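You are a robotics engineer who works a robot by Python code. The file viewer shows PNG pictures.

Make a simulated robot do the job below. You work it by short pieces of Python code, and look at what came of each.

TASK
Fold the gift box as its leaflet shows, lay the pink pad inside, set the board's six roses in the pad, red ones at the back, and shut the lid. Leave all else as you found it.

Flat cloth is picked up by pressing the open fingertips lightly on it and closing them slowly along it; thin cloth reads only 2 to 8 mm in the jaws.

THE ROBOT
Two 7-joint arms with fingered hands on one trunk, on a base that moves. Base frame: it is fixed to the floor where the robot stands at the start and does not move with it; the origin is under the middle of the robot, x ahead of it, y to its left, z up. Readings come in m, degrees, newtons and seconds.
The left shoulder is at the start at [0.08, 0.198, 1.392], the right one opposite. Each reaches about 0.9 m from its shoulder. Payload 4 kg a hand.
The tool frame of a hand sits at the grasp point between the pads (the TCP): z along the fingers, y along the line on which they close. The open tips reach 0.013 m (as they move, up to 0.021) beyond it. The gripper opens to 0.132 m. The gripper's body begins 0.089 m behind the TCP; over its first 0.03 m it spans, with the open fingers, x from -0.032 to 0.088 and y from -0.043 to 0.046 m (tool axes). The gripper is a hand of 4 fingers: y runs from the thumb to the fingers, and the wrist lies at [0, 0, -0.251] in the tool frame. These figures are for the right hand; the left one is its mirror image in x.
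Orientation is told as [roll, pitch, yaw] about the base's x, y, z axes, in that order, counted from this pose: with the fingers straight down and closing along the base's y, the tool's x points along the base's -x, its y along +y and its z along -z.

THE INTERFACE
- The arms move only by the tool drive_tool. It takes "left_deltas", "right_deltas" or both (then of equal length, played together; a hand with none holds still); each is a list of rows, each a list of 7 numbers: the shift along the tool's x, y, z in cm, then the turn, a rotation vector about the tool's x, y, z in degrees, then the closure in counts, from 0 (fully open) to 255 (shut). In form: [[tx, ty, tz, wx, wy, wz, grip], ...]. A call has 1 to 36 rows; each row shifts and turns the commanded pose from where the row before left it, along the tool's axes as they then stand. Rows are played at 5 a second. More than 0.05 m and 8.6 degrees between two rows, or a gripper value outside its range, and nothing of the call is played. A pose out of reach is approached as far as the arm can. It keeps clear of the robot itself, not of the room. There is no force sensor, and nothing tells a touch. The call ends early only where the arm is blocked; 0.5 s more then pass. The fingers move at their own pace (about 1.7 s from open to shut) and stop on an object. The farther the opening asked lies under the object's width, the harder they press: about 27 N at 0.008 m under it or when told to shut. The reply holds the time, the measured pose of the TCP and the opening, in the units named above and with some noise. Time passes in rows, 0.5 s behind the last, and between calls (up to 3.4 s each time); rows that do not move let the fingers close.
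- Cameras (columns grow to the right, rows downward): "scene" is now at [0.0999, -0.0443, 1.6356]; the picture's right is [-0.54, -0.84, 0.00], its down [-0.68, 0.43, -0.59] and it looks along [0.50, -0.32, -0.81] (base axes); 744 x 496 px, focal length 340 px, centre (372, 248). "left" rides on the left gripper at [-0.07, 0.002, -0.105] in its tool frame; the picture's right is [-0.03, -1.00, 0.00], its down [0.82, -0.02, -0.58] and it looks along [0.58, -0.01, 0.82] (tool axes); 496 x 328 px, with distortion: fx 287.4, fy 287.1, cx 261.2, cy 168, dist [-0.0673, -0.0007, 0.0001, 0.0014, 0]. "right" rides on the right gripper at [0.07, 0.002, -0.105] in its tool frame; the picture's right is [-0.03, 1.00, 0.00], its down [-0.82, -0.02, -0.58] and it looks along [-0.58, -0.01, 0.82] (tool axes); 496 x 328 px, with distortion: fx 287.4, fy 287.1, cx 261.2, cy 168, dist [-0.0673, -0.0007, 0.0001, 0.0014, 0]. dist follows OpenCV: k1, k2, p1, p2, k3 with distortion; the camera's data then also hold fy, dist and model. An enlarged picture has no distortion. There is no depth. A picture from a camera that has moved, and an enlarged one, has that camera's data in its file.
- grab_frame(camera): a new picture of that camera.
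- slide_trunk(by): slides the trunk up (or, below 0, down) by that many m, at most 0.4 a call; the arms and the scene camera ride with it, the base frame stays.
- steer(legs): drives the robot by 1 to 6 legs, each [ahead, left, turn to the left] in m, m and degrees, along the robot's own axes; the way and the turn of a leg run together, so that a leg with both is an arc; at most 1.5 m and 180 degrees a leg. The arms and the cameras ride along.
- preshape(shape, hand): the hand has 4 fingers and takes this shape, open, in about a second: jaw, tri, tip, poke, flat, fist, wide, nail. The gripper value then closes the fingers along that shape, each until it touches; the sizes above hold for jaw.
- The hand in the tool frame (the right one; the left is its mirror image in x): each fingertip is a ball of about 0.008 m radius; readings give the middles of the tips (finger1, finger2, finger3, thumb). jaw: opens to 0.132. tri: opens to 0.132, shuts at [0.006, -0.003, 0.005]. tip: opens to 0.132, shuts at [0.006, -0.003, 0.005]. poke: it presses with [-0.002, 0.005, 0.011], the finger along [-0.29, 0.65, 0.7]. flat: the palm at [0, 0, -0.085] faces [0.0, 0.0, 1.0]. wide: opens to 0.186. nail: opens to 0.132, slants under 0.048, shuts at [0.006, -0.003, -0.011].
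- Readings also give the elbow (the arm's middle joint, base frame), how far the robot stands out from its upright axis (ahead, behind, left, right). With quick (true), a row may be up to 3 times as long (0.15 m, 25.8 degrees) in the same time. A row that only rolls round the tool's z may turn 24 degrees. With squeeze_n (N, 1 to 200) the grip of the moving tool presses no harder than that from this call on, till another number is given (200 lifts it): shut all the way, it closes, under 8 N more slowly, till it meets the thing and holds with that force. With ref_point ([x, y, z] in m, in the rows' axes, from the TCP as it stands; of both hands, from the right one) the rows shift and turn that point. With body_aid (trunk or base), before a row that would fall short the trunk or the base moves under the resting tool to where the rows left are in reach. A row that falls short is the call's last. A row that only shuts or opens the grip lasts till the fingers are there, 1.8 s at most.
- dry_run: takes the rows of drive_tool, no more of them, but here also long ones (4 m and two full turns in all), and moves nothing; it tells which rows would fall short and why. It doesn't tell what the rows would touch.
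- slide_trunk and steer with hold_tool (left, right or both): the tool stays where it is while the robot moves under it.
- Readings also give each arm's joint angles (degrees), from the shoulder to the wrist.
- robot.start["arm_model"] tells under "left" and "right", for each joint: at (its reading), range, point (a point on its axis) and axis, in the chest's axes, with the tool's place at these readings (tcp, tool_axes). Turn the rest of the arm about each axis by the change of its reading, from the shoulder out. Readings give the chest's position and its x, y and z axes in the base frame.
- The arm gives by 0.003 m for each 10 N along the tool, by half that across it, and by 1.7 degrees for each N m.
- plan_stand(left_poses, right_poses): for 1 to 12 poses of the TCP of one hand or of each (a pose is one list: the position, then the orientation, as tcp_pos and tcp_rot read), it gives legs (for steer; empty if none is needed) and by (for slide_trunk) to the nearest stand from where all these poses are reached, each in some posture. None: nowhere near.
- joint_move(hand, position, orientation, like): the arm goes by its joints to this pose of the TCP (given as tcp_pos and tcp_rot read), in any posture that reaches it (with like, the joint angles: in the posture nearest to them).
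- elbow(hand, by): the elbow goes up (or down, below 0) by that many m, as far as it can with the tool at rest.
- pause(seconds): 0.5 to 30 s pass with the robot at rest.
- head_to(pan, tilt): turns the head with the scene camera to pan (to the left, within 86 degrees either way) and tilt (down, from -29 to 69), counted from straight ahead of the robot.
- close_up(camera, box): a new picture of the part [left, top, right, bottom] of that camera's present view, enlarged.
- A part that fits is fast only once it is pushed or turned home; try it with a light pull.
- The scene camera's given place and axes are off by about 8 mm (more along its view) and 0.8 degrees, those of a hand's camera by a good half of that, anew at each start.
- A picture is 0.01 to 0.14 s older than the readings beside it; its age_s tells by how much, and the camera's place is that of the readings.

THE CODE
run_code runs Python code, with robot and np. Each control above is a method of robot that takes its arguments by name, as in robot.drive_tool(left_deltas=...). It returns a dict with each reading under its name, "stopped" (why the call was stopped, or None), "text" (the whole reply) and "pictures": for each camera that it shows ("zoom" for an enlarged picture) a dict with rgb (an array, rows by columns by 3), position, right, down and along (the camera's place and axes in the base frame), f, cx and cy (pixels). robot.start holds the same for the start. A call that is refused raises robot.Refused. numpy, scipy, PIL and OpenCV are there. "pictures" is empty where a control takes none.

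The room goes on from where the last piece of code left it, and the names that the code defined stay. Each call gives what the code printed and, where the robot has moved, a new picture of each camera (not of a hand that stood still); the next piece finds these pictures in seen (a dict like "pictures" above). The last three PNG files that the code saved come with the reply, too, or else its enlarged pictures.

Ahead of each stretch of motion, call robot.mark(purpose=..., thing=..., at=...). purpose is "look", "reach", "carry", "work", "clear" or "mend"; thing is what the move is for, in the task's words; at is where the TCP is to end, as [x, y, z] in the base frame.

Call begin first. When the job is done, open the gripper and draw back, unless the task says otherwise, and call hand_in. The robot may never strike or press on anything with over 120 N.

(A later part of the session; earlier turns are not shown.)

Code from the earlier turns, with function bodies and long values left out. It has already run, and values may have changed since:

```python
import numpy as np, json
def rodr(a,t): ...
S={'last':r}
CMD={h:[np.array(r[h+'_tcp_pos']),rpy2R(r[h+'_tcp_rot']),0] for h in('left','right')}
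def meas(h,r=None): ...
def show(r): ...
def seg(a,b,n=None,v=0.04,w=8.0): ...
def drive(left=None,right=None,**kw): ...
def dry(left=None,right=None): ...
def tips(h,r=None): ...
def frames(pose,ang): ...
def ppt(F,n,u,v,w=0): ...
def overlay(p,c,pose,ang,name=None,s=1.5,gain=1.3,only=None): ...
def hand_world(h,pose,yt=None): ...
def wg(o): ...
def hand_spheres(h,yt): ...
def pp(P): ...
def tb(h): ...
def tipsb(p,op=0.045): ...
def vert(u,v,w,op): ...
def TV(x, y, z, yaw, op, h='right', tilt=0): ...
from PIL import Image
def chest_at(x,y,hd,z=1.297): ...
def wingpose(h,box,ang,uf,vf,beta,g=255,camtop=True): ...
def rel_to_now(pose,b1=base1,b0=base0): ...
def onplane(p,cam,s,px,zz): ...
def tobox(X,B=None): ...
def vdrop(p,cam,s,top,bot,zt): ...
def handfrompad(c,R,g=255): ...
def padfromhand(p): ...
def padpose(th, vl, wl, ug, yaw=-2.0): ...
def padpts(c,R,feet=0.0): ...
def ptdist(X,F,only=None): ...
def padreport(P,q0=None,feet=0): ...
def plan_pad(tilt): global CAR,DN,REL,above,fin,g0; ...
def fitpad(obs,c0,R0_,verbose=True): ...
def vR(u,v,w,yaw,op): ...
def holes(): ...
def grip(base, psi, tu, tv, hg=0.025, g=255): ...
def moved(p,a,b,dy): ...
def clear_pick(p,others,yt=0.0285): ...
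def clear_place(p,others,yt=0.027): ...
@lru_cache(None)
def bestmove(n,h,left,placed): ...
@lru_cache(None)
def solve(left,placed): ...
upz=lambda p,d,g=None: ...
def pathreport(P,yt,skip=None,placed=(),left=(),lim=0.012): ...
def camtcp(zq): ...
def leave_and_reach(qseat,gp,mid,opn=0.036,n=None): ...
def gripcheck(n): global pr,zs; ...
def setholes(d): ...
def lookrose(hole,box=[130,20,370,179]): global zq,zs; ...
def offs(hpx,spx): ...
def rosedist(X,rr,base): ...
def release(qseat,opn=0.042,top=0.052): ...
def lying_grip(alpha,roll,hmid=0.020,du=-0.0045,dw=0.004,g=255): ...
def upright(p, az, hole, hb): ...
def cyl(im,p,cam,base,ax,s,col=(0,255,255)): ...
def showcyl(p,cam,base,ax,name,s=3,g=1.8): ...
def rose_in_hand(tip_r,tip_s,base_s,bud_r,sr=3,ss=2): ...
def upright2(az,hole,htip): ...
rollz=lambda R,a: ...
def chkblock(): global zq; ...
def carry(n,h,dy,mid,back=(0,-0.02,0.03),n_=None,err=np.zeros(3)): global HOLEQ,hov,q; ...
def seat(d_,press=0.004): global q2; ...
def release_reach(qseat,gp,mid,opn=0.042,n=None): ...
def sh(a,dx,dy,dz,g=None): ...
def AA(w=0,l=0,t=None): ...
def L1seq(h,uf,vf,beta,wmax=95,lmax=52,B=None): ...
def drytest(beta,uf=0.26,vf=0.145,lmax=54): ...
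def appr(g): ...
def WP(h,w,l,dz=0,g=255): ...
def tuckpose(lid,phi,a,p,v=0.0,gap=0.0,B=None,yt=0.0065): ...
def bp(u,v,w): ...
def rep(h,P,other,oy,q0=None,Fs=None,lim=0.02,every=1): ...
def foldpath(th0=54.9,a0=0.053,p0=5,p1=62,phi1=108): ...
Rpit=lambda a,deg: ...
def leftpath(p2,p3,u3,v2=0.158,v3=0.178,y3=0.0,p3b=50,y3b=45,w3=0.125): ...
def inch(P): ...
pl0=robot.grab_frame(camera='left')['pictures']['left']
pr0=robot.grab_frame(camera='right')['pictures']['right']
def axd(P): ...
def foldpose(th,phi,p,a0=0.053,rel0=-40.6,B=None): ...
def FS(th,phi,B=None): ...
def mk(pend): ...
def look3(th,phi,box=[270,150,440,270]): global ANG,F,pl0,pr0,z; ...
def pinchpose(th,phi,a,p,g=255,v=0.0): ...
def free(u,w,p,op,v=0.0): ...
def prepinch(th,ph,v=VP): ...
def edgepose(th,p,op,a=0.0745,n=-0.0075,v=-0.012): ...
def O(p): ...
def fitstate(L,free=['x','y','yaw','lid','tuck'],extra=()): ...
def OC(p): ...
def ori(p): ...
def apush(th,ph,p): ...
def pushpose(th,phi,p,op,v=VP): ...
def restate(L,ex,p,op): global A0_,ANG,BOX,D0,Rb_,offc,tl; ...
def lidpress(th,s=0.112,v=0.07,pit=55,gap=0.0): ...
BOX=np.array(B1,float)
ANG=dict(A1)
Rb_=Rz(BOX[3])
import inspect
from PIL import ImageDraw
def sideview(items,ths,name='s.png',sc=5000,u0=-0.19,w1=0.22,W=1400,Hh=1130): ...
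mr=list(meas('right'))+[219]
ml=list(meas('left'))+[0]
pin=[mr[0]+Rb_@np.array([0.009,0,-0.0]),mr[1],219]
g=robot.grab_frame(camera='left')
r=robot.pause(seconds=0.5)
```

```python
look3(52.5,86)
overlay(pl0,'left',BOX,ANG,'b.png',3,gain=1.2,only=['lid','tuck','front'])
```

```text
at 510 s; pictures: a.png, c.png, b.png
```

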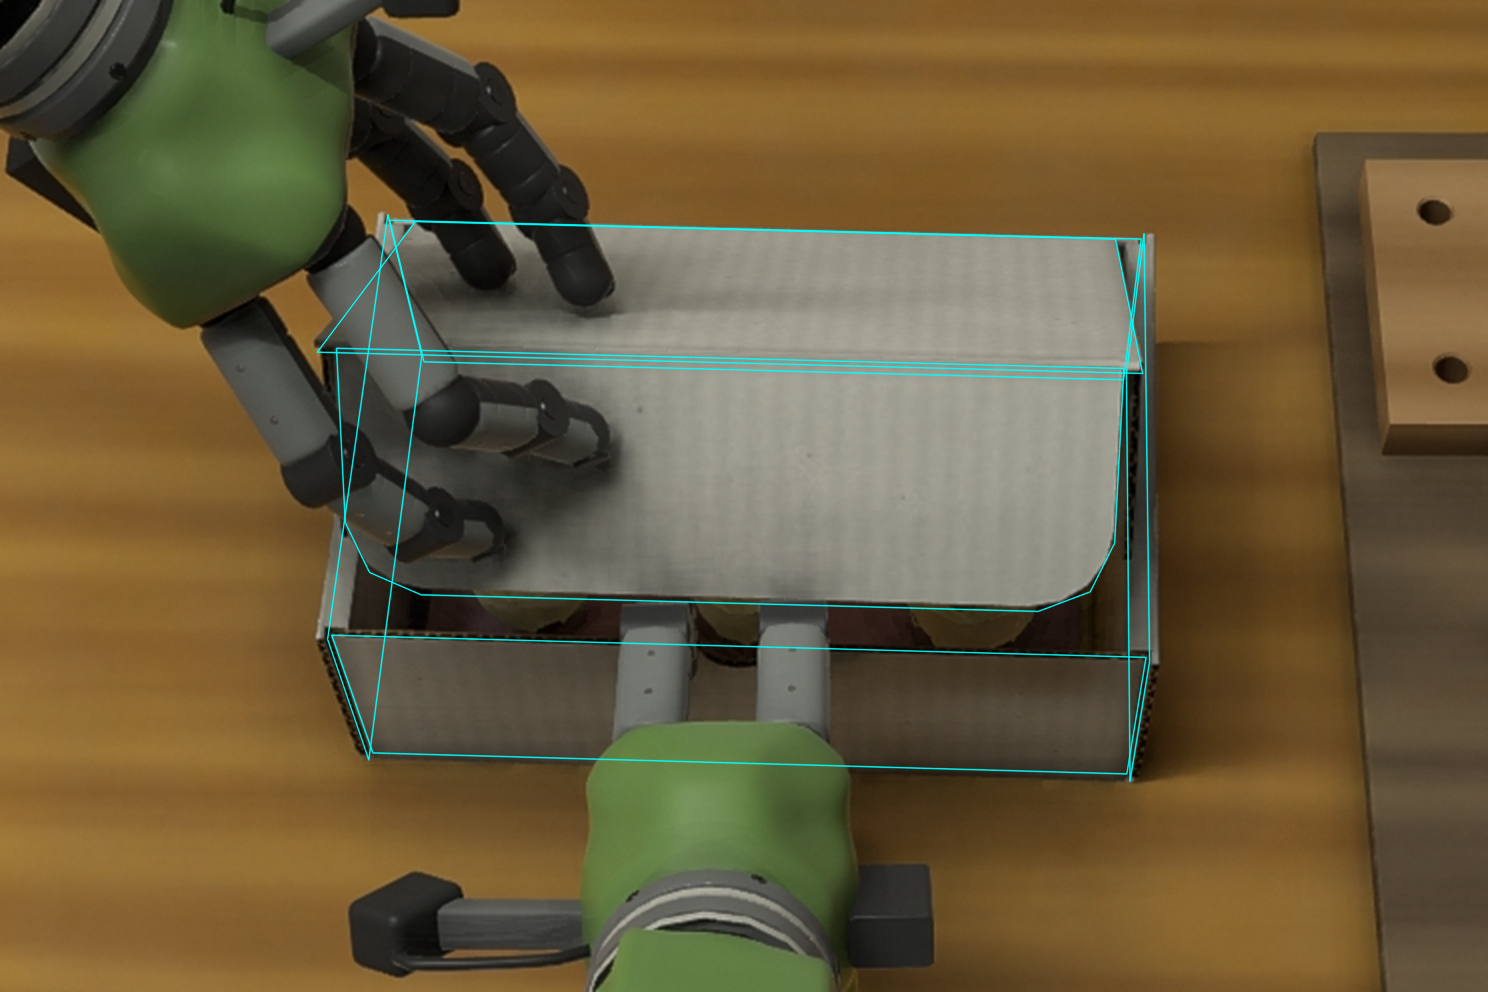

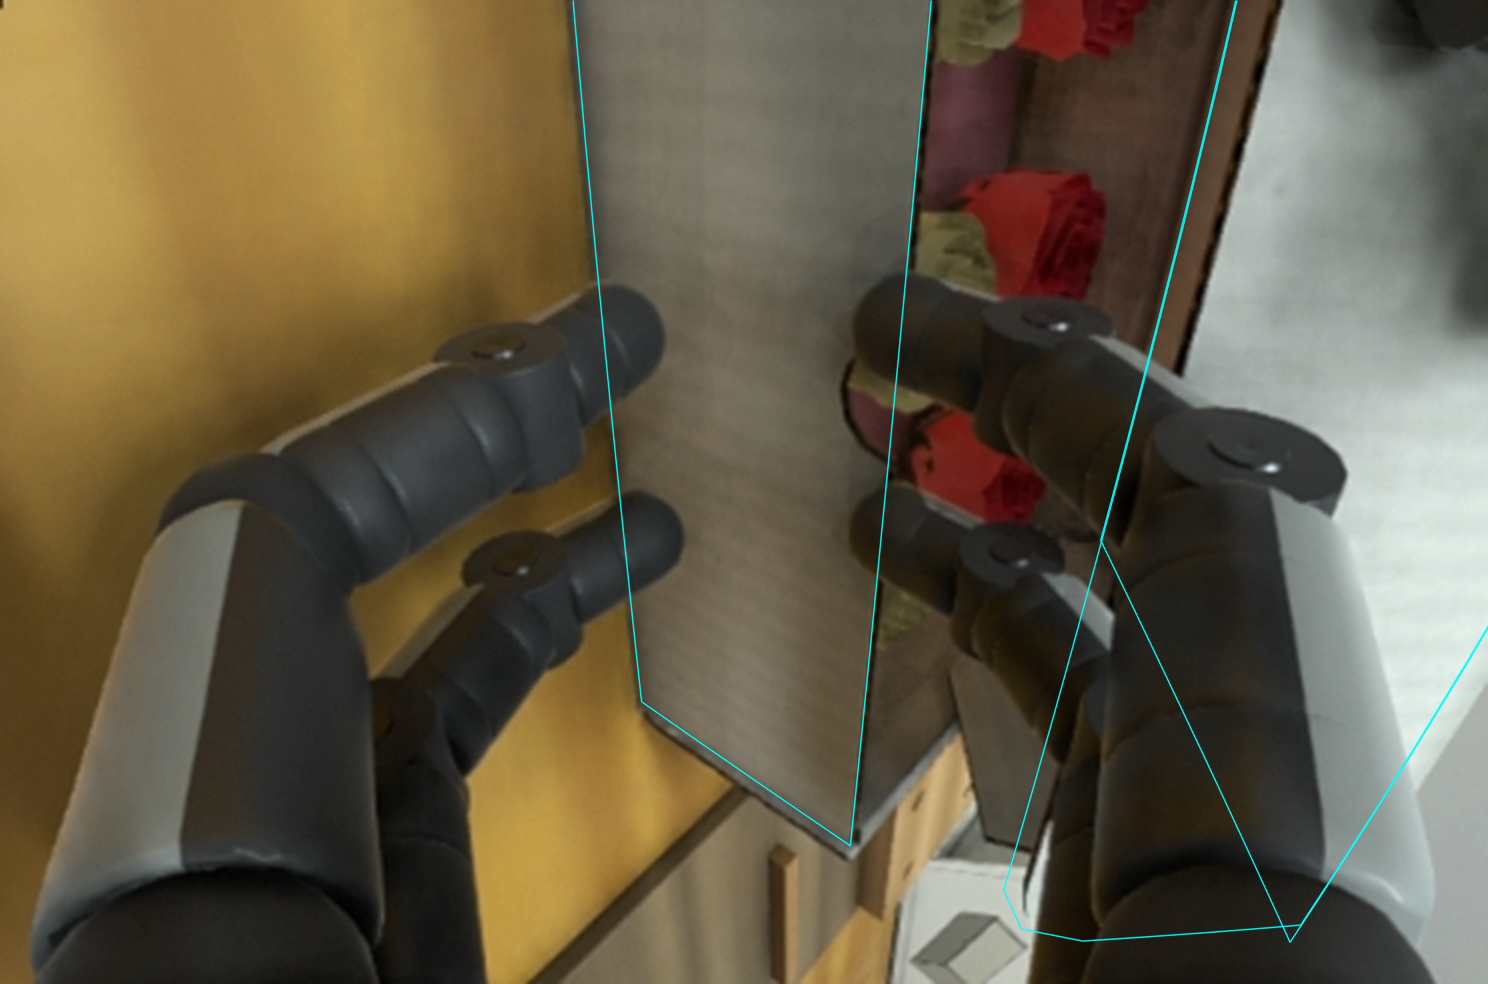

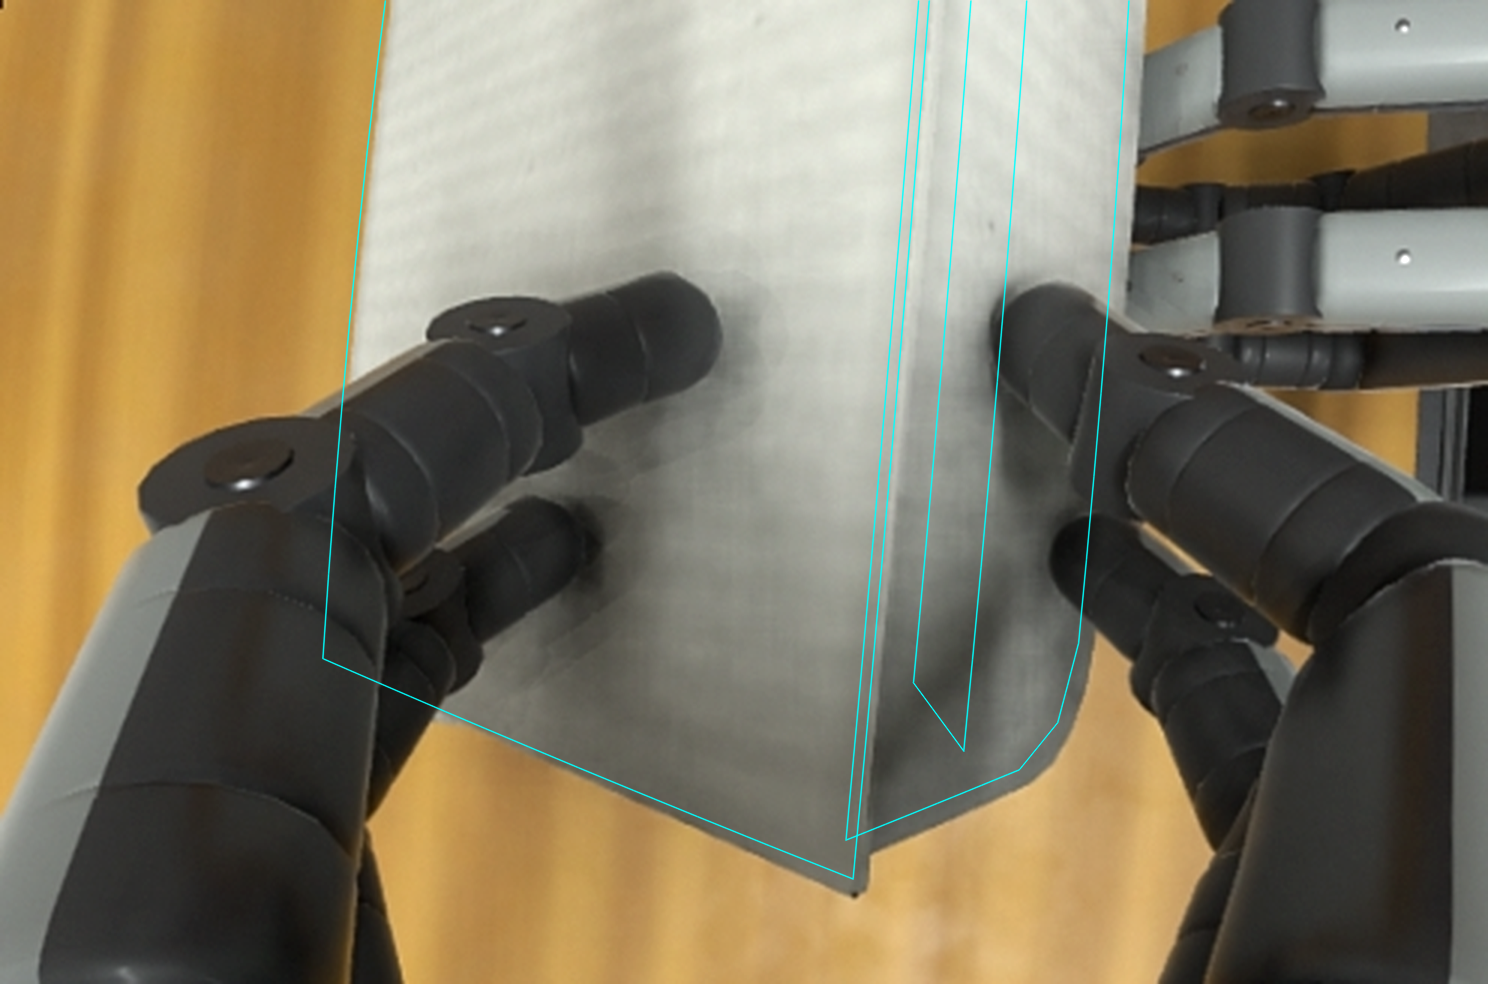

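```python
ANG['lid']=51.8; ANG['tuck']=85.4; F=frames(BOX,ANG)
def onpanel(X,n,Fi=None):
    R,t=(Fi or F)[n]; return R.T@(X-t)
T=tips('left')
for k,n in((0,'lid'),(1,'lid'),(2,'tuck'),(3,'tuck')): print(k,n,np.round(onpanel(T[k],n),4))
L2=onpanel(T[1],'lid'); L3=onpanel(T[2],'tuck'); RL0=CMD['left'][1].copy()
def cg(th,ph,extra=0.006,L2_=None,L3_=None,roll=None):
    Fi=FS(th,ph); a=(L2 if L2_ is None else L2_).copy(); b=(L3 if L3_ is None else L3_).copy()
    b[0]-=0.008*np.radians(ph-85.4)*0.6
    X2=Fi['lid'][0]@a+Fi['lid'][1]; X3=Fi['tuck'][0]@b+Fi['tuck'][1]
    d=Rb_.T@(X2-X3); ang=np.degrees(np.arctan2(d[2],d[0])); D=np.hypot(d[0],d[2])
    R=rodr(Rb_[:,1],-np.radians(ang))@RL0
    p=(X2+X3)/2-R@np.array([0.018,0,0.005])
    return [p,R,wg(D-0.016-extra)],ang,D,tobox(X2),tobox(X3)
keys=[(51.8,85.4),(52,92),(53,99),(54.5,105),(57,106.5),(60,106.5),(63,106),(66,105),(68.5,103.5)]
for k in keys:
    P,ang,D,a,b=cg(*k); Fi=FS(*k); print(k,np.round(tobox(P[0]),4),'roll %.1f D %.4f'%(ang,D),np.round(a,4),np.round(b,4),'tip',np.round(tobox(ppt(Fi,'tuck',0.366,0,-0.002)),4))
P=[cg(*k)[0] for k in keys]
o=rep('left',P,mr,0.0215,Fs=[FS(*k) for k in keys],lim=0.006)
dry(left=P)
```

```text
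0 lid [ 0.269   0.0432 -0.0131]
1 lid [ 0.2407  0.0734 -0.0096]
2 tuck [ 0.3459  0.0684 -0.0087]
3 tuck [ 0.319   0.0376 -0.011 ]
(51.8, 85.4) [-0.0331  0.0591  0.15  ] roll 0.6 D 0.0887 [0.0106 0.0734 0.1361] [-0.0781  0.0684  0.1351] tip [-0.0868  0.      0.1159]
(52, 92) [-0.032   0.0591  0.1478] roll 3.4 D 0.0848 [0.0104 0.0734 0.1358] [-0.0743  0.0684  0.1309] tip [-0.081  -0.      0.1102]
(53, 99) [-0.0316  0.0591  0.1442] roll 7.0 D 0.0804 [0.0093 0.0734 0.1347] [-0.0706  0.0684  0.1249] tip [-0.0746  0.      0.103 ]
(54.5, 105) [-0.0318  0.0591  0.1402] roll 10.6 D 0.0765 [0.0077 0.0734 0.1329] [-0.0675  0.0684  0.1188] tip [-0.0689  0.      0.0961]
(57, 106.5) [-0.0341  0.0591  0.1352] roll 13.6 D 0.0755 [0.0051 0.0734 0.1299] [-0.0683  0.0684  0.112 ] tip [-0.0681  0.      0.0892]
(60, 106.5) [-0.0373  0.0591  0.1293] roll 16.6 D 0.0755 [0.0022 0.0734 0.1261] [-0.0701  0.0684  0.1044] tip [-0.0687  0.      0.0816]
(63, 106) [-0.0402  0.0591  0.1233] roll 19.5 D 0.0759 [-0.0004  0.0734  0.1221] [-0.072   0.0684  0.0968] tip [-0.0696 -0.      0.0741]
(66, 105) [-0.043   0.0591  0.1173] roll 22.1 D 0.0765 [-0.0029  0.0734  0.118 ] [-0.0738  0.0684  0.0892] tip [-0.0706 -0.      0.0667]
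(68.5, 103.5) [-0.0453  0.0591  0.1122] roll 24.1 D 0.0775 [-0.0048  0.0734  0.1145] [-0.0755  0.0684  0.0829] tip [-0.0719  0.      0.0606]
0 [-0.033  0.059  0.15 ] [   6   -2   73   28   78 -123   45] e0.0 g0.00 {'lid': -3, 'tuck': -4} hh 0.033 wr [0.74 0.65 1.12]
1 [-0.032  0.059  0.148] [   6   -4   73   31   77 -120   42] e0.0 g0.01 {'lid': -3, 'tuck': -4} hh 0.033 wr [0.73 0.65 1.11]
2 [-0.032  0.059  0.144] [   6   -8   73   35   75 -117   38] e0.0 g0.02 {'lid': -3, 'tuck': -4} hh 0.033 wr [0.72 0.65 1.11]
3 [-0.032  0.059  0.14 ] [   7  -11   73   40   74 -113   34] e0.0 g0.02 {'lid': -3, 'tuck': -4} hh 0.033 wr [0.71 0.65 1.1 ]
4 [-0.034  0.059  0.135] [   7  -15   72   43   72 -110   31] e0.0 g0.03 {'lid': -3, 'tuck': -4} hh 0.028 wr [0.69 0.65 1.09]
5 [-0.037  0.059  0.129] [   7  -18   72   47   71 -107   27] e0.0 g0.04 {'lid': -3, 'tuck': -4} hh 0.023 wr [0.68 0.65 1.09]
6 [-0.04   0.059  0.123] [   7  -21   71   50   70 -103   23] e0.0 g0.05 {'lid': -3, 'tuck': -4} hh 0.017 wr [0.67 0.66 1.08]
7 [-0.043  0.059  0.117] [   8  -23   70   53   70 -100   20] e0.0 g0.05 {'lid': -3, 'tuck': -4} hh 0.012 wr [0.66 0.66 1.07]
8 [-0.045  0.059  0.112] [  8 -25  69  55  69 -98  17] e0.0 g0.06 {'front': 4, 'lid': -3, 'tuck': -4} hh 0.009 wr [0.65 0.66 1.06]
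every row is in reach
left fingertips at the last pose, as now bent (base frame): [[0.742, 0.488, 0.886], [0.771, 0.517, 0.875], [0.689, 0.517, 0.838], [0.694, 0.487, 0.865]]
at 510 s; pictures: scene
```

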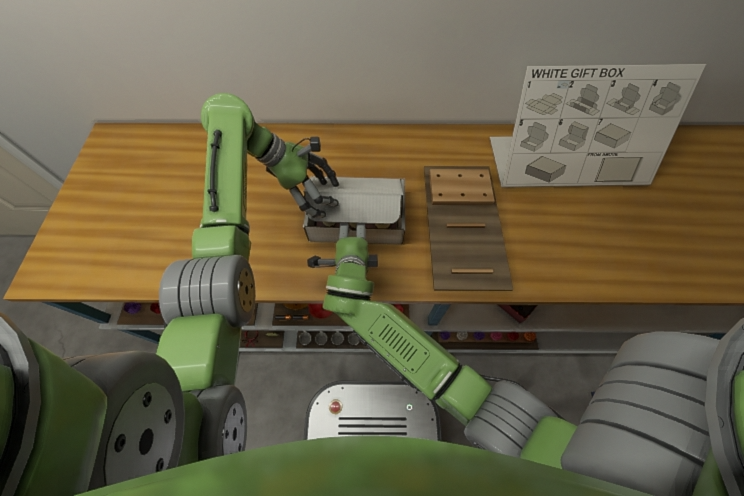

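```python
g1=wg(0.054)
P=[cg(52,92)[0]]; P[0][2]=g1
robot.mark(purpose='work',thing='lid of the gift box',at=[float(x) for x in P[-1][0]])
rows=[[CMD['left'][0],CMD['left'][1],g1]]+seg([CMD['left'][0],CMD['left'][1],g1],P[0],n=2)
r=drive(left=rows,squeeze_n=20); print(r['left_fingertips']); print(tb('left'))
look3(52,92)
overlay(pl0,'left',BOX,ANG,'b.png',3,gain=1.2,only=['lid','tuck','front'])
```

```text
t 511.5 stopped: None base [0.1807, 0.4273, -2.9] chest z 1.2927
  left [0.7447 0.5041 0.9129] [4.4, -35.0, -93.0] open 0.0518 | err mm [ 2.9 -1.   3.2] deg 0.3 q [6.2, -4.9, 73.6, 31.5, 76.8, -120.5, 41.9]
  right [0.6681 0.4509 0.8268] [50.8, -0.3, -91.3] open 0.0255 | err mm [-1.2  1.3  0.4] deg 0.9 q [-48.6, -34.1, 60.3, 64.4, -22.8, -69.0, 77.9]
[[-0.018, 0.0125, 0.0036], [0.0177, 0.0371, 0.0056], [0.0172, -0.0471, 0.0053], [-0.019, -0.0341, 0.0053]]
[[-0.0158  0.0424  0.1592]
 [ 0.0081  0.0722  0.1386]
 [-0.0757  0.0661  0.1339]
 [-0.0621  0.0374  0.1554]]
at 511 s; pictures: scene, left, a.png, c.png, b.png
```

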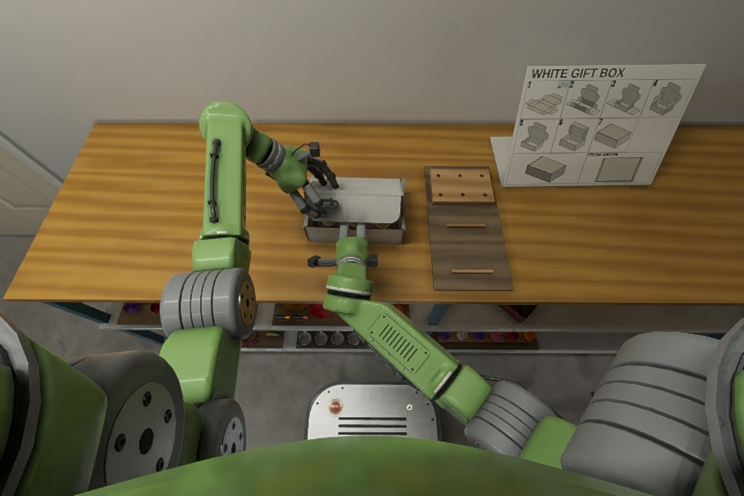

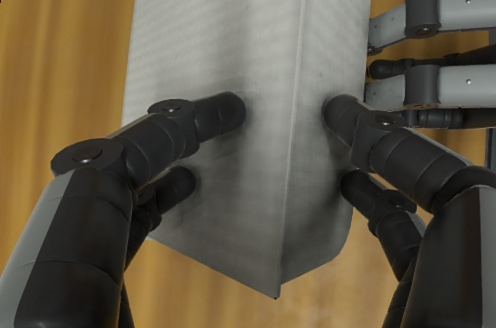

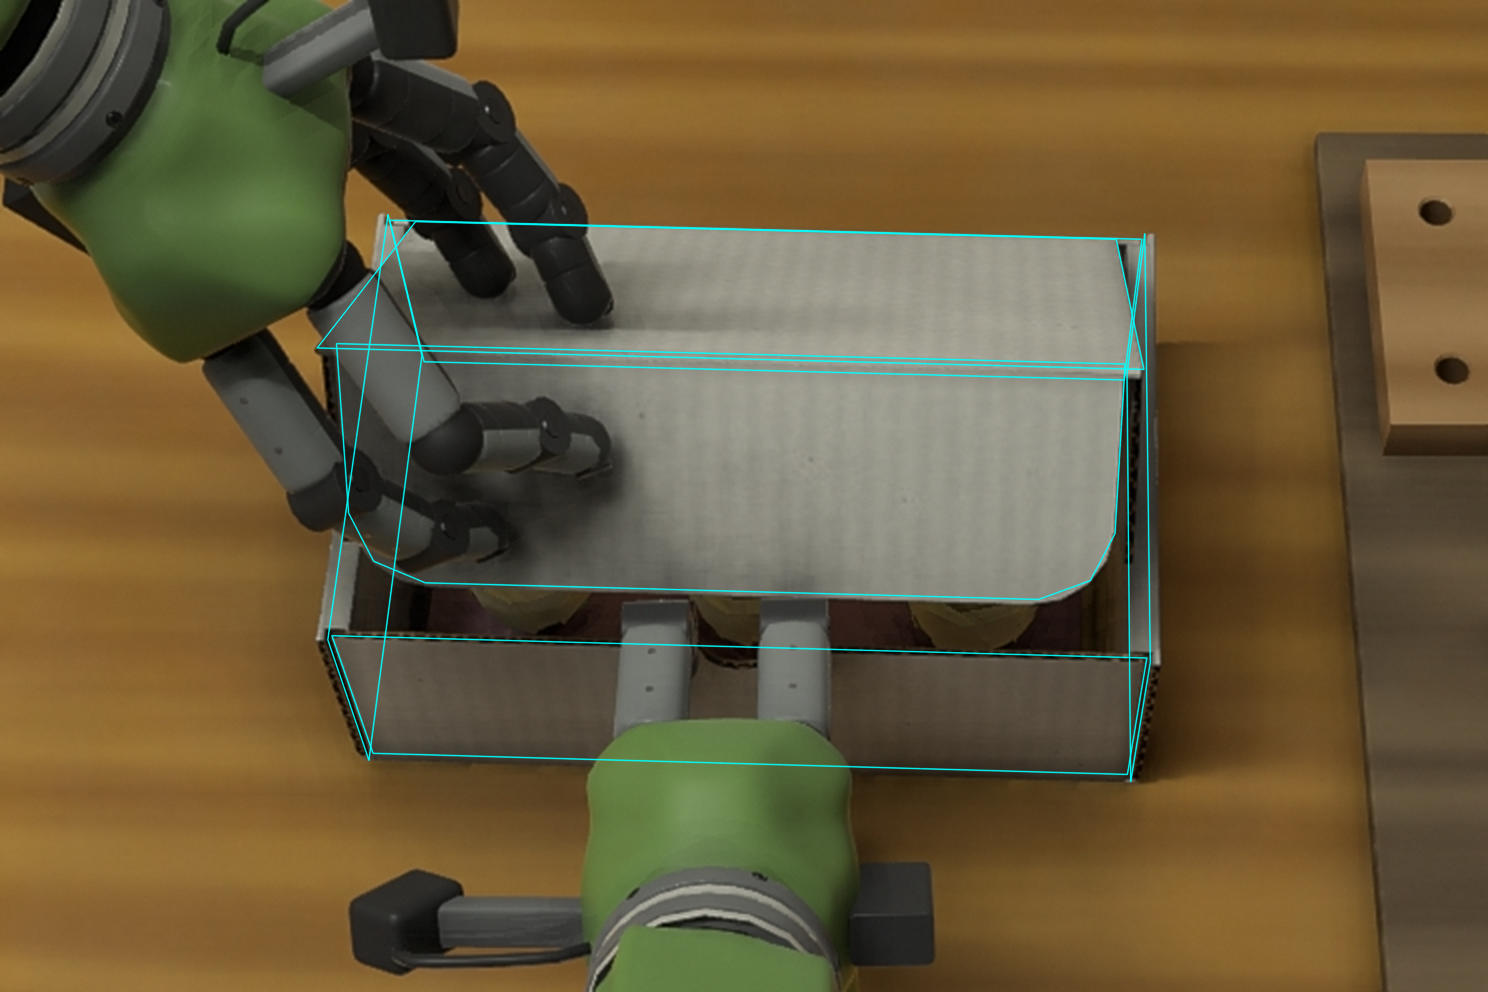

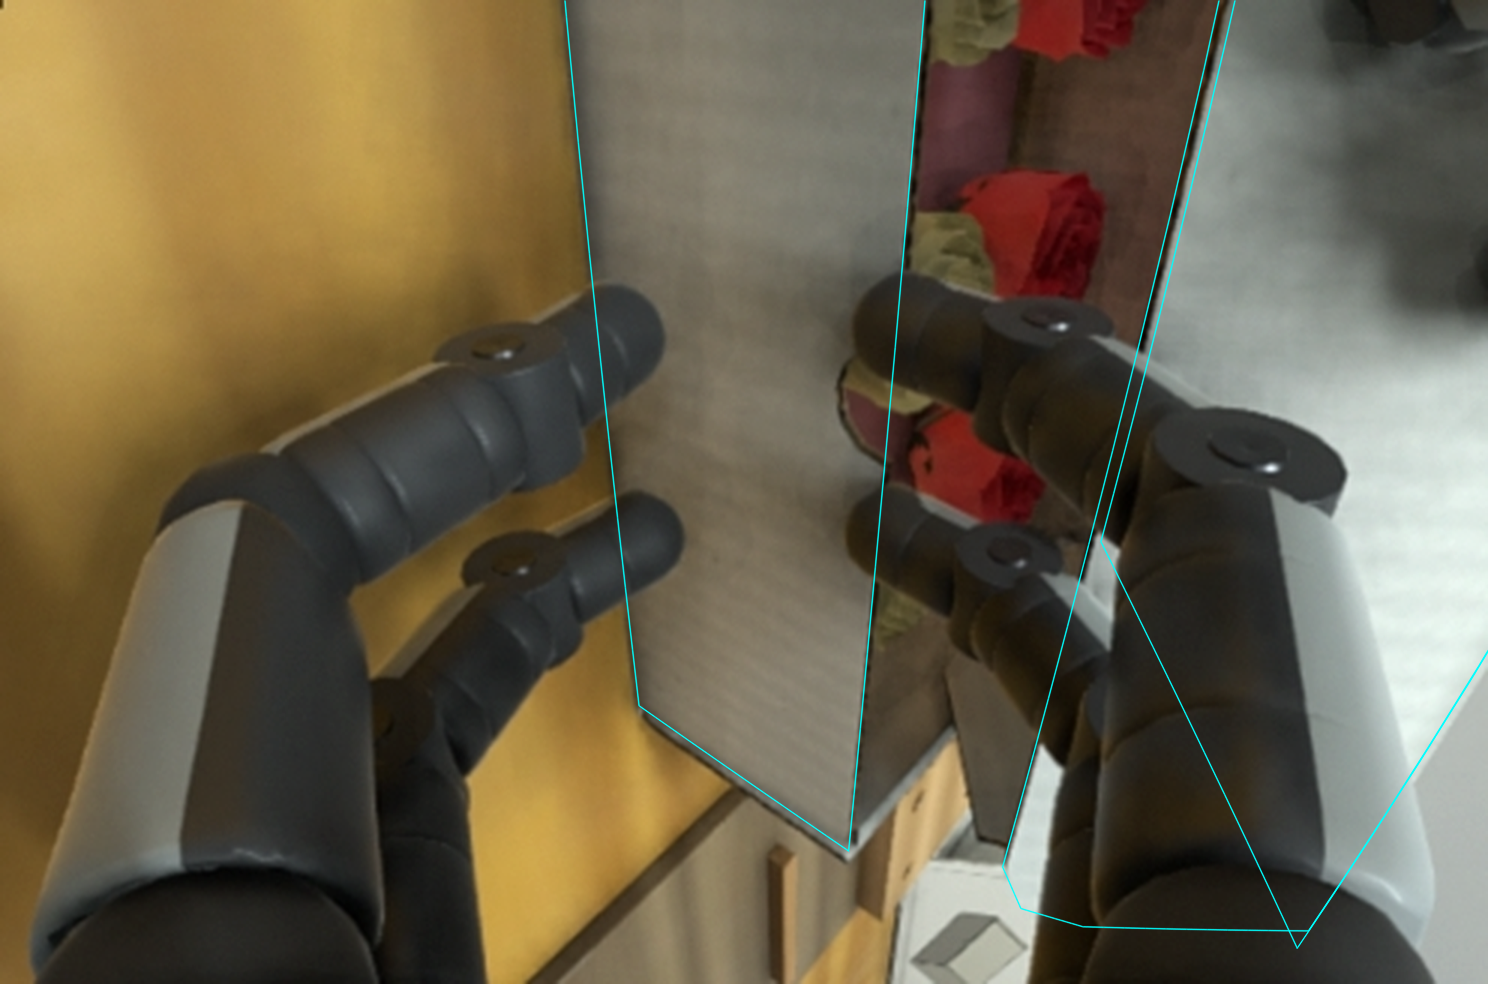

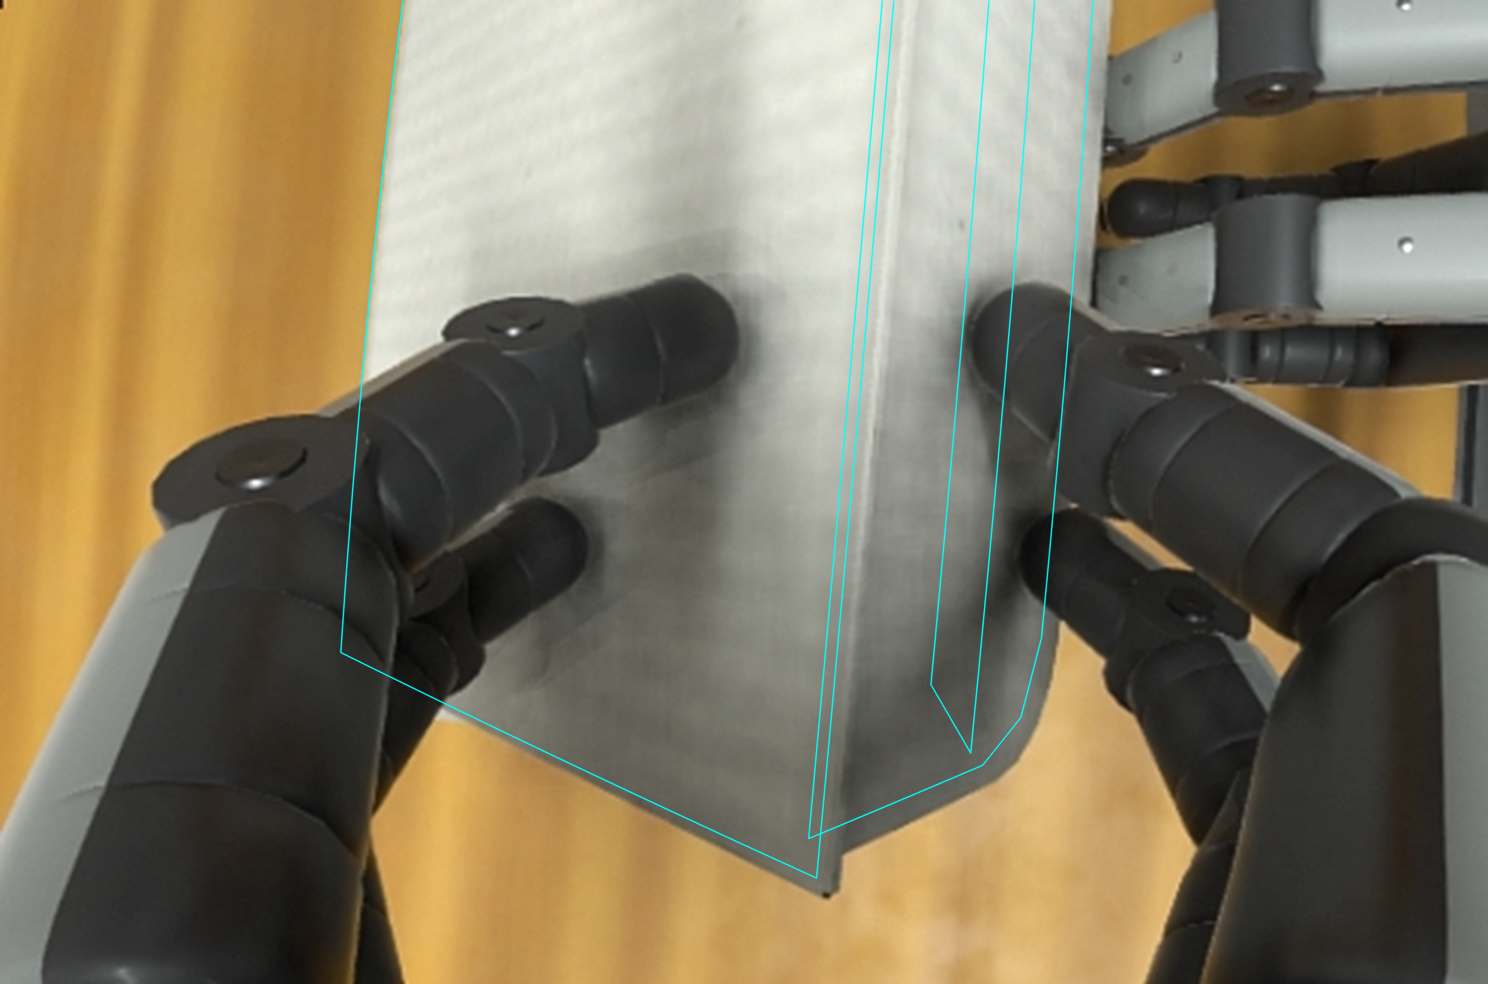

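```python
def st(th,ph):
    Fi=FS(th,ph); T=tips('left')
    print('ball on panel',[np.round(onpanel(T[k],n,Fi)[[0,2]]*1000,1).tolist() for k,n in((0,'lid'),(1,'lid'),(2,'tuck'),(3,'tuck'))],'tip',np.round(tobox(ppt(Fi,'tuck',0.366,0,-0.002)),4))
st(52.3,91.5)
offL=meas('left')[0]-CMD['left'][0]
def cgc(th,ph,op): 
    P=cg(th,ph)[0]; return [P[0]-offL,P[1],wg(op)]
P=cgc(53.5,99,0.046)
robot.mark(purpose='work',thing='lid of the gift box',at=[float(x) for x in P[0]])
rows=seg([CMD['left'][0],CMD['left'][1],P[2]],P,n=4)
r=drive(left=rows,squeeze_n=20); print(r['left_fingertips']); print(tb('left'))
look3(53.5,99); st(53.5,99)
overlay(pl0,'left',BOX,ANG,'b.png',3,gain=1.2,only=['lid','tuck','front'])
```

```text
ball on panel [[275.6, -12.4], [244.1, -10.9], [343.1, -11.5], [317.6, -13.3]] tip [-0.0817  0.      0.1098]
t 512.8 stopped: None base [0.1807, 0.4273, -2.9] chest z 1.2927
  left [0.7403 0.5053 0.9045] [9.6, -35.3, -96.1] open 0.0462 | err mm [ 1.7 -0.9  2.6] deg 0.4 q [6.6, -9.9, 73.6, 36.9, 75.0, -116.1, 36.8]
  right [0.668  0.4508 0.8269] [50.7, -0.3, -91.3] open 0.0255 | err mm [-1.3  1.2  0.5] deg 0.8 q [-48.5, -34.0, 60.4, 64.3, -22.6, -69.1, 77.7]
[[-0.0184, 0.0104, 0.0026], [0.0183, 0.0346, 0.0056], [0.0185, -0.0421, 0.0062], [-0.0193, -0.0309, 0.0045]]
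[[-0.0232  0.0433  0.1526]
 [ 0.002   0.0732  0.1322]
 [-0.0737  0.0678  0.1212]
 [-0.0638  0.0387  0.1459]]
ball on panel [[277.3, -5.3], [244.9, -4.1], [348.2, -10.0], [321.7, -12.7]] tip [-0.0749  0.      0.1017]
at 513 s; pictures: scene, left, a.png, c.png, b.png
```

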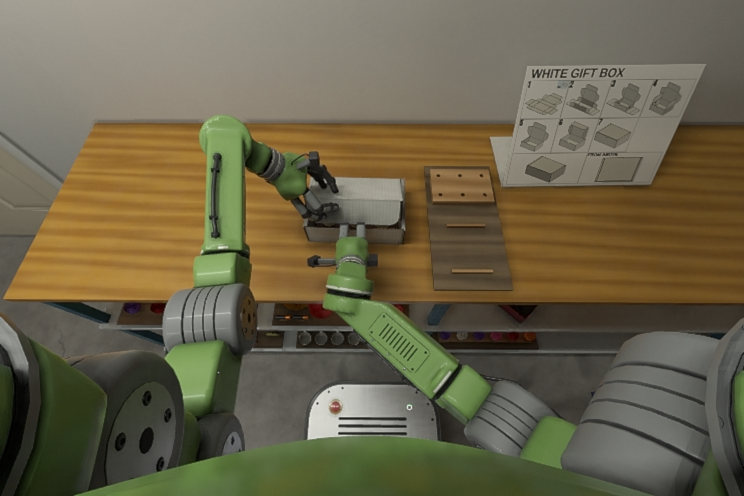

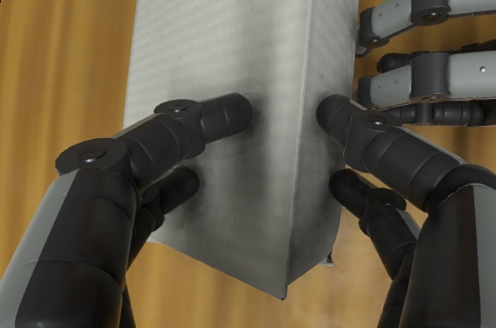

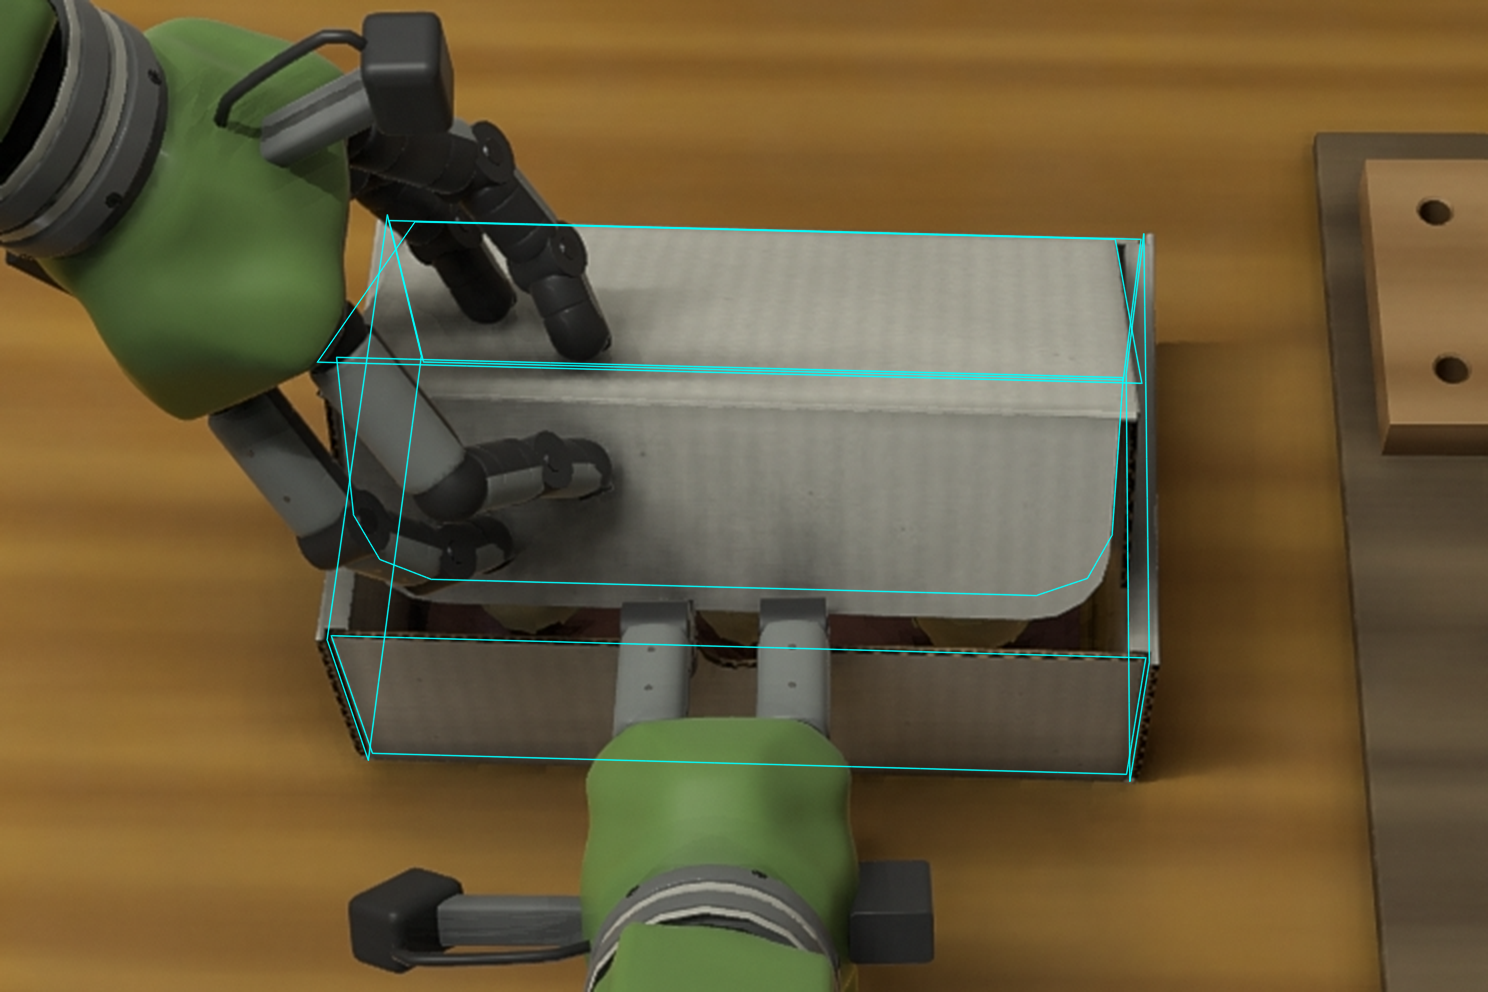

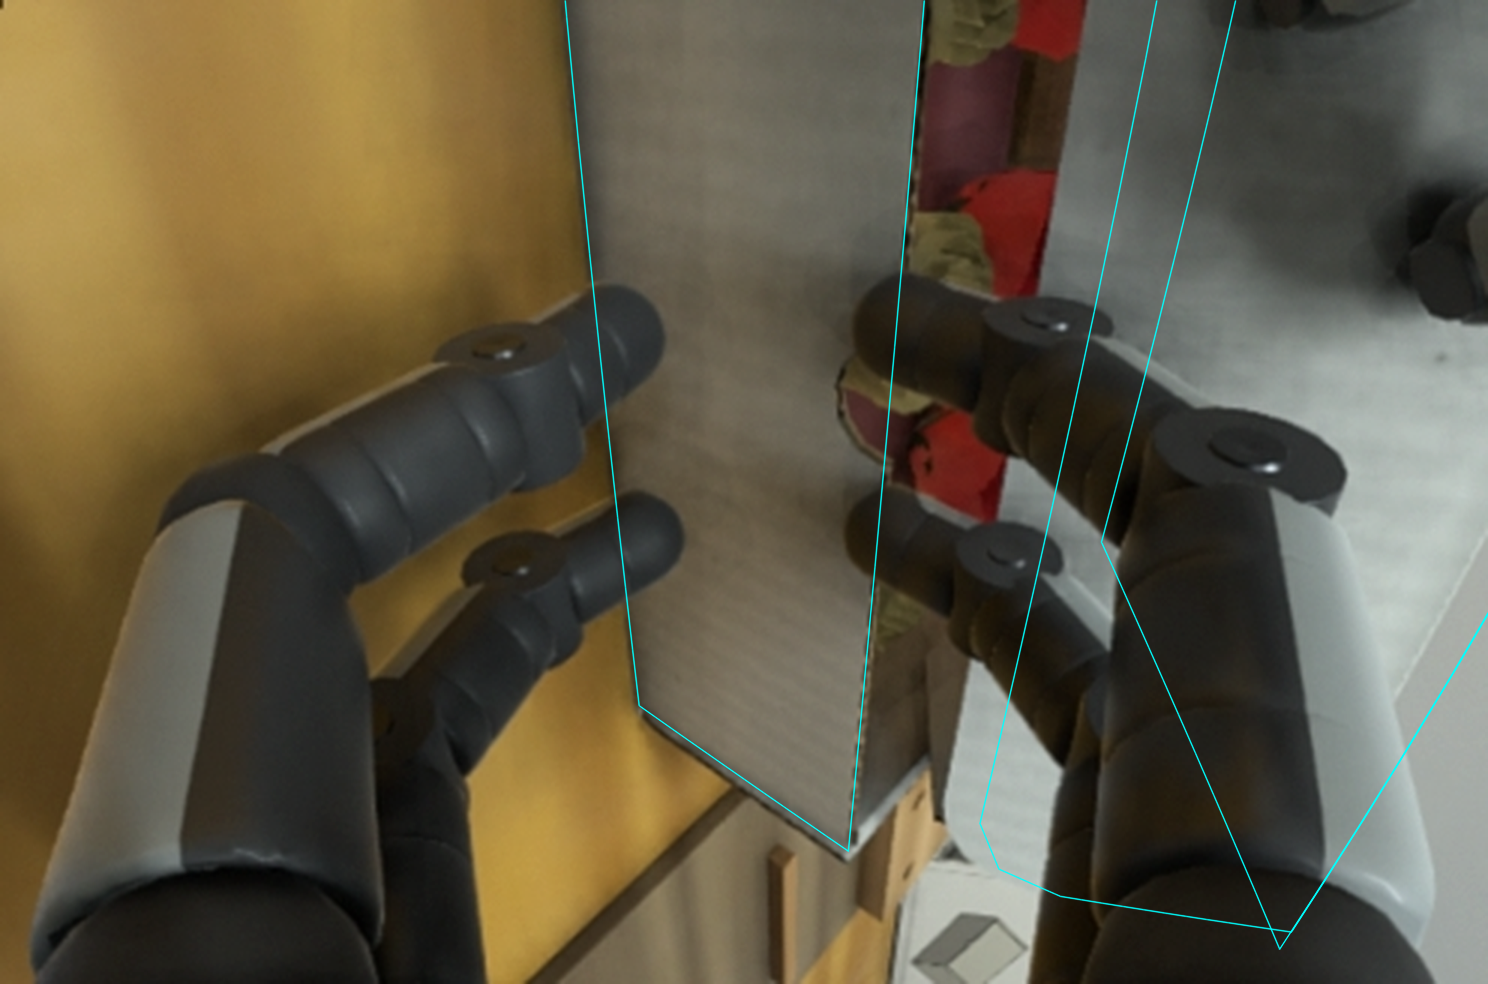

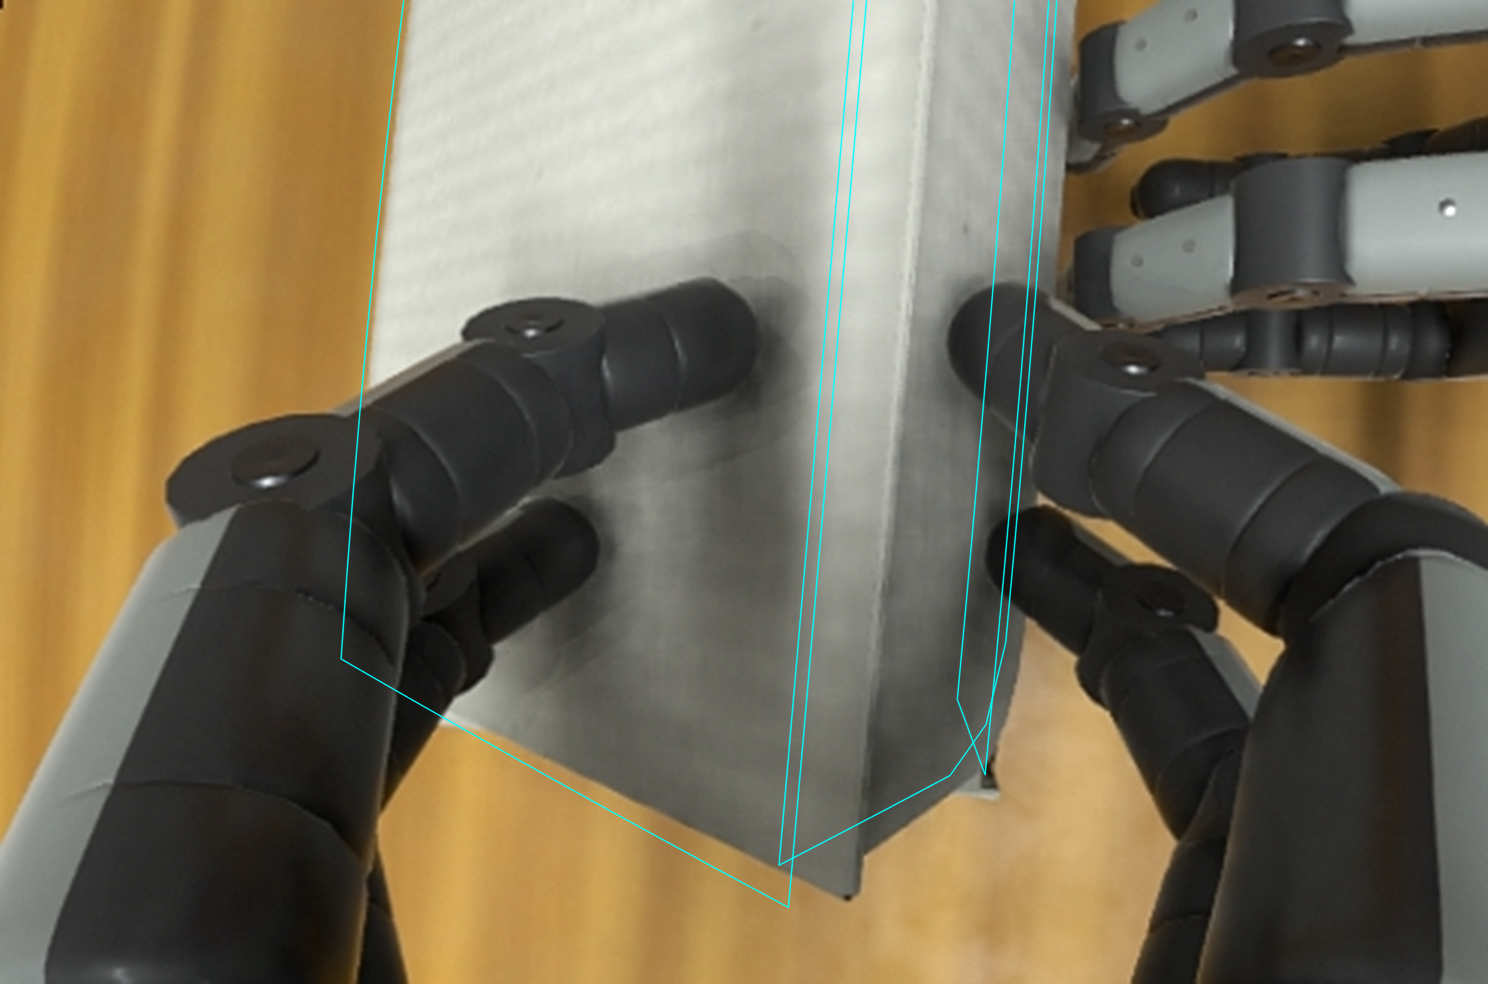

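```python
ex=[(pr0,'right',(1083/3,20/3),'tuck',(0.366,0.085),(0.366,-0.085)),(pr0,'right',(1003/3,490/3),'tuck',(0.366,0.085),(0.366,-0.085)),(pl0,'left',(852/3,897/3),'lid',(0.298,0.11))]
B1,A1=fitstate([('cr',(1139,416)),('te',(1030,617)),('te',(500,605)),('sb',(1152,236)),('sf',(1158,662)),('ft',(450,637)),('ft',(1050,654))],['x','y','yaw','lid','tuck'],ex)
B2,A2=fitstate([('cr',(1139,416)),('te',(1030,617)),('te',(500,605))],['lid','tuck'],ex)
st(A2['lid'],A2['tuck'])
```

```text
{'x': np.float64(768.7), 'y': np.float64(443.2), 'yaw': np.float64(-4.4), 'lid': np.float64(56.8), 'tuck': np.float64(99.1)} res mm [ 1.1 -1.1 -0.3  0.2 -1.  -0.7 -0.9  0.1 -1.8 -1.4 -1.  -1.   2.6  0. ]
{'lid': np.float64(56.9), 'tuck': np.float64(98.9)} res mm [ 0.5 -1.1 -0.4  0.2 -1.1 -1.2  2.7 -0.6]
ball on panel [[276.8, -13.0], [244.6, -9.8], [338.9, -11.3], [312.2, -12.4]] tip [-0.0764 -0.      0.0926]
at 513 s; pictures: none, as the robot has not moved
```

```python
def regrip(th,ph):
    global L2,L3,PH0,offL,ASY,ANG,F
    ANG['lid']=th; ANG['tuck']=ph; F=frames(BOX,ANG); T=tips('left'); L2=onpanel(T[1],'lid'); L3=onpanel(T[2],'tuck'); PH0=ph
    offL=meas('left')[0]-CMD['left'][0]; f=np.array(S['last']['left_fingertips']); ASY=(f[1,1]+f[2,1])/2
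def cg(th,ph,op,asy=None):
    Fi=FS(th,ph); a=L2.copy(); b=L3.copy(); b[0]-=0.008*np.radians(ph-PH0)*0.6
    X2=Fi['lid'][0]@a+Fi['lid'][1]; X3=Fi['tuck'][0]@b+Fi['tuck'][1]
    d=Rb_.T@(X2-X3); ang=np.degrees(np.arctan2(d[2],d[0])); D=np.hypot(d[0],d[2])
    R=rodr(Rb_[:,1],-np.radians(ang))@RL0
    p=(X2+X3)/2-R@np.array([0.0184,ASY if asy is None else asy,0.0059])-offL
    print((th,ph),'roll %.1f D %.4f'%(ang,D),np.round(tobox(X2),4),np.round(tobox(X3),4),'tip',np.round(tobox(ppt(Fi,'tuck',0.366,0,-0.002)),4),'dTCP',np.round(Rb_.T@(p-CMD['left'][0])*1000,1))
    return [p,R,wg(op)]
regrip(56.9,99); cg(56.9,99,0.046)
P=cg(56.5,106,0.040,asy=-0.003)
robot.mark(purpose='work',thing='lid of the gift box',at=[float(x) for x in P[0]])
rows=seg([CMD['left'][0],CMD['left'][1],P[2]],P,n=4)
r=drive(left=rows,squeeze_n=20); print(r['left_fingertips']); print(tb('left'))
look3(58,105); st(58,105)
overlay(pl0,'left',BOX,ANG,'b.png',3,gain=1.2,only=['lid','tuck','front'])
```

```text
(56.9, 99) roll 8.3 D 0.0765 [0.002  0.0732 0.1322] [-0.0737  0.0678  0.1212] tip [-0.0763  0.      0.0927] dTCP [-0.1 -0.  -0. ]
(56.5, 106) roll 10.3 D 0.0726 [0.0024 0.0732 0.1328] [-0.069   0.0678  0.1198] tip [-0.0685  0.      0.0906] dTCP [ 1.2 -0.1 -0.5]
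t 514.1 stopped: None base [0.1807, 0.4273, -2.9] chest z 1.2928
  left [0.7406 0.5044 0.902 ] [12.8, -35.2, -98.0] open 0.0456 | err mm [ 0.8 -1.6  0.6] deg 0.4 q [6.8, -12.0, 73.5, 39.5, 74.2, -113.8, 34.2]
  right [0.6681 0.4508 0.827 ] [50.6, -0.4, -91.4] open 0.0255 | err mm [-1.2  1.2  0.6] deg 0.7 q [-48.4, -34.0, 60.4, 64.3, -22.5, -69.1, 77.6]
[[-0.0185, 0.0081, 0.0034], [0.0171, 0.0316, 0.0055], [0.0186, -0.0419, 0.0046], [-0.0193, -0.0309, 0.0045]]
[[-0.0254  0.0418  0.1495]
 [-0.0002  0.0712  0.1316]
 [-0.0724  0.068   0.1181]
 [-0.0635  0.0379  0.1421]]
ball on panel [[276.8, -11.6], [245.9, -9.8], [337.1, -13.4], [311.7, -12.0]] tip [-0.07   -0.      0.0872]
at 514 s; pictures: scene, left, a.png, c.png, b.png
```

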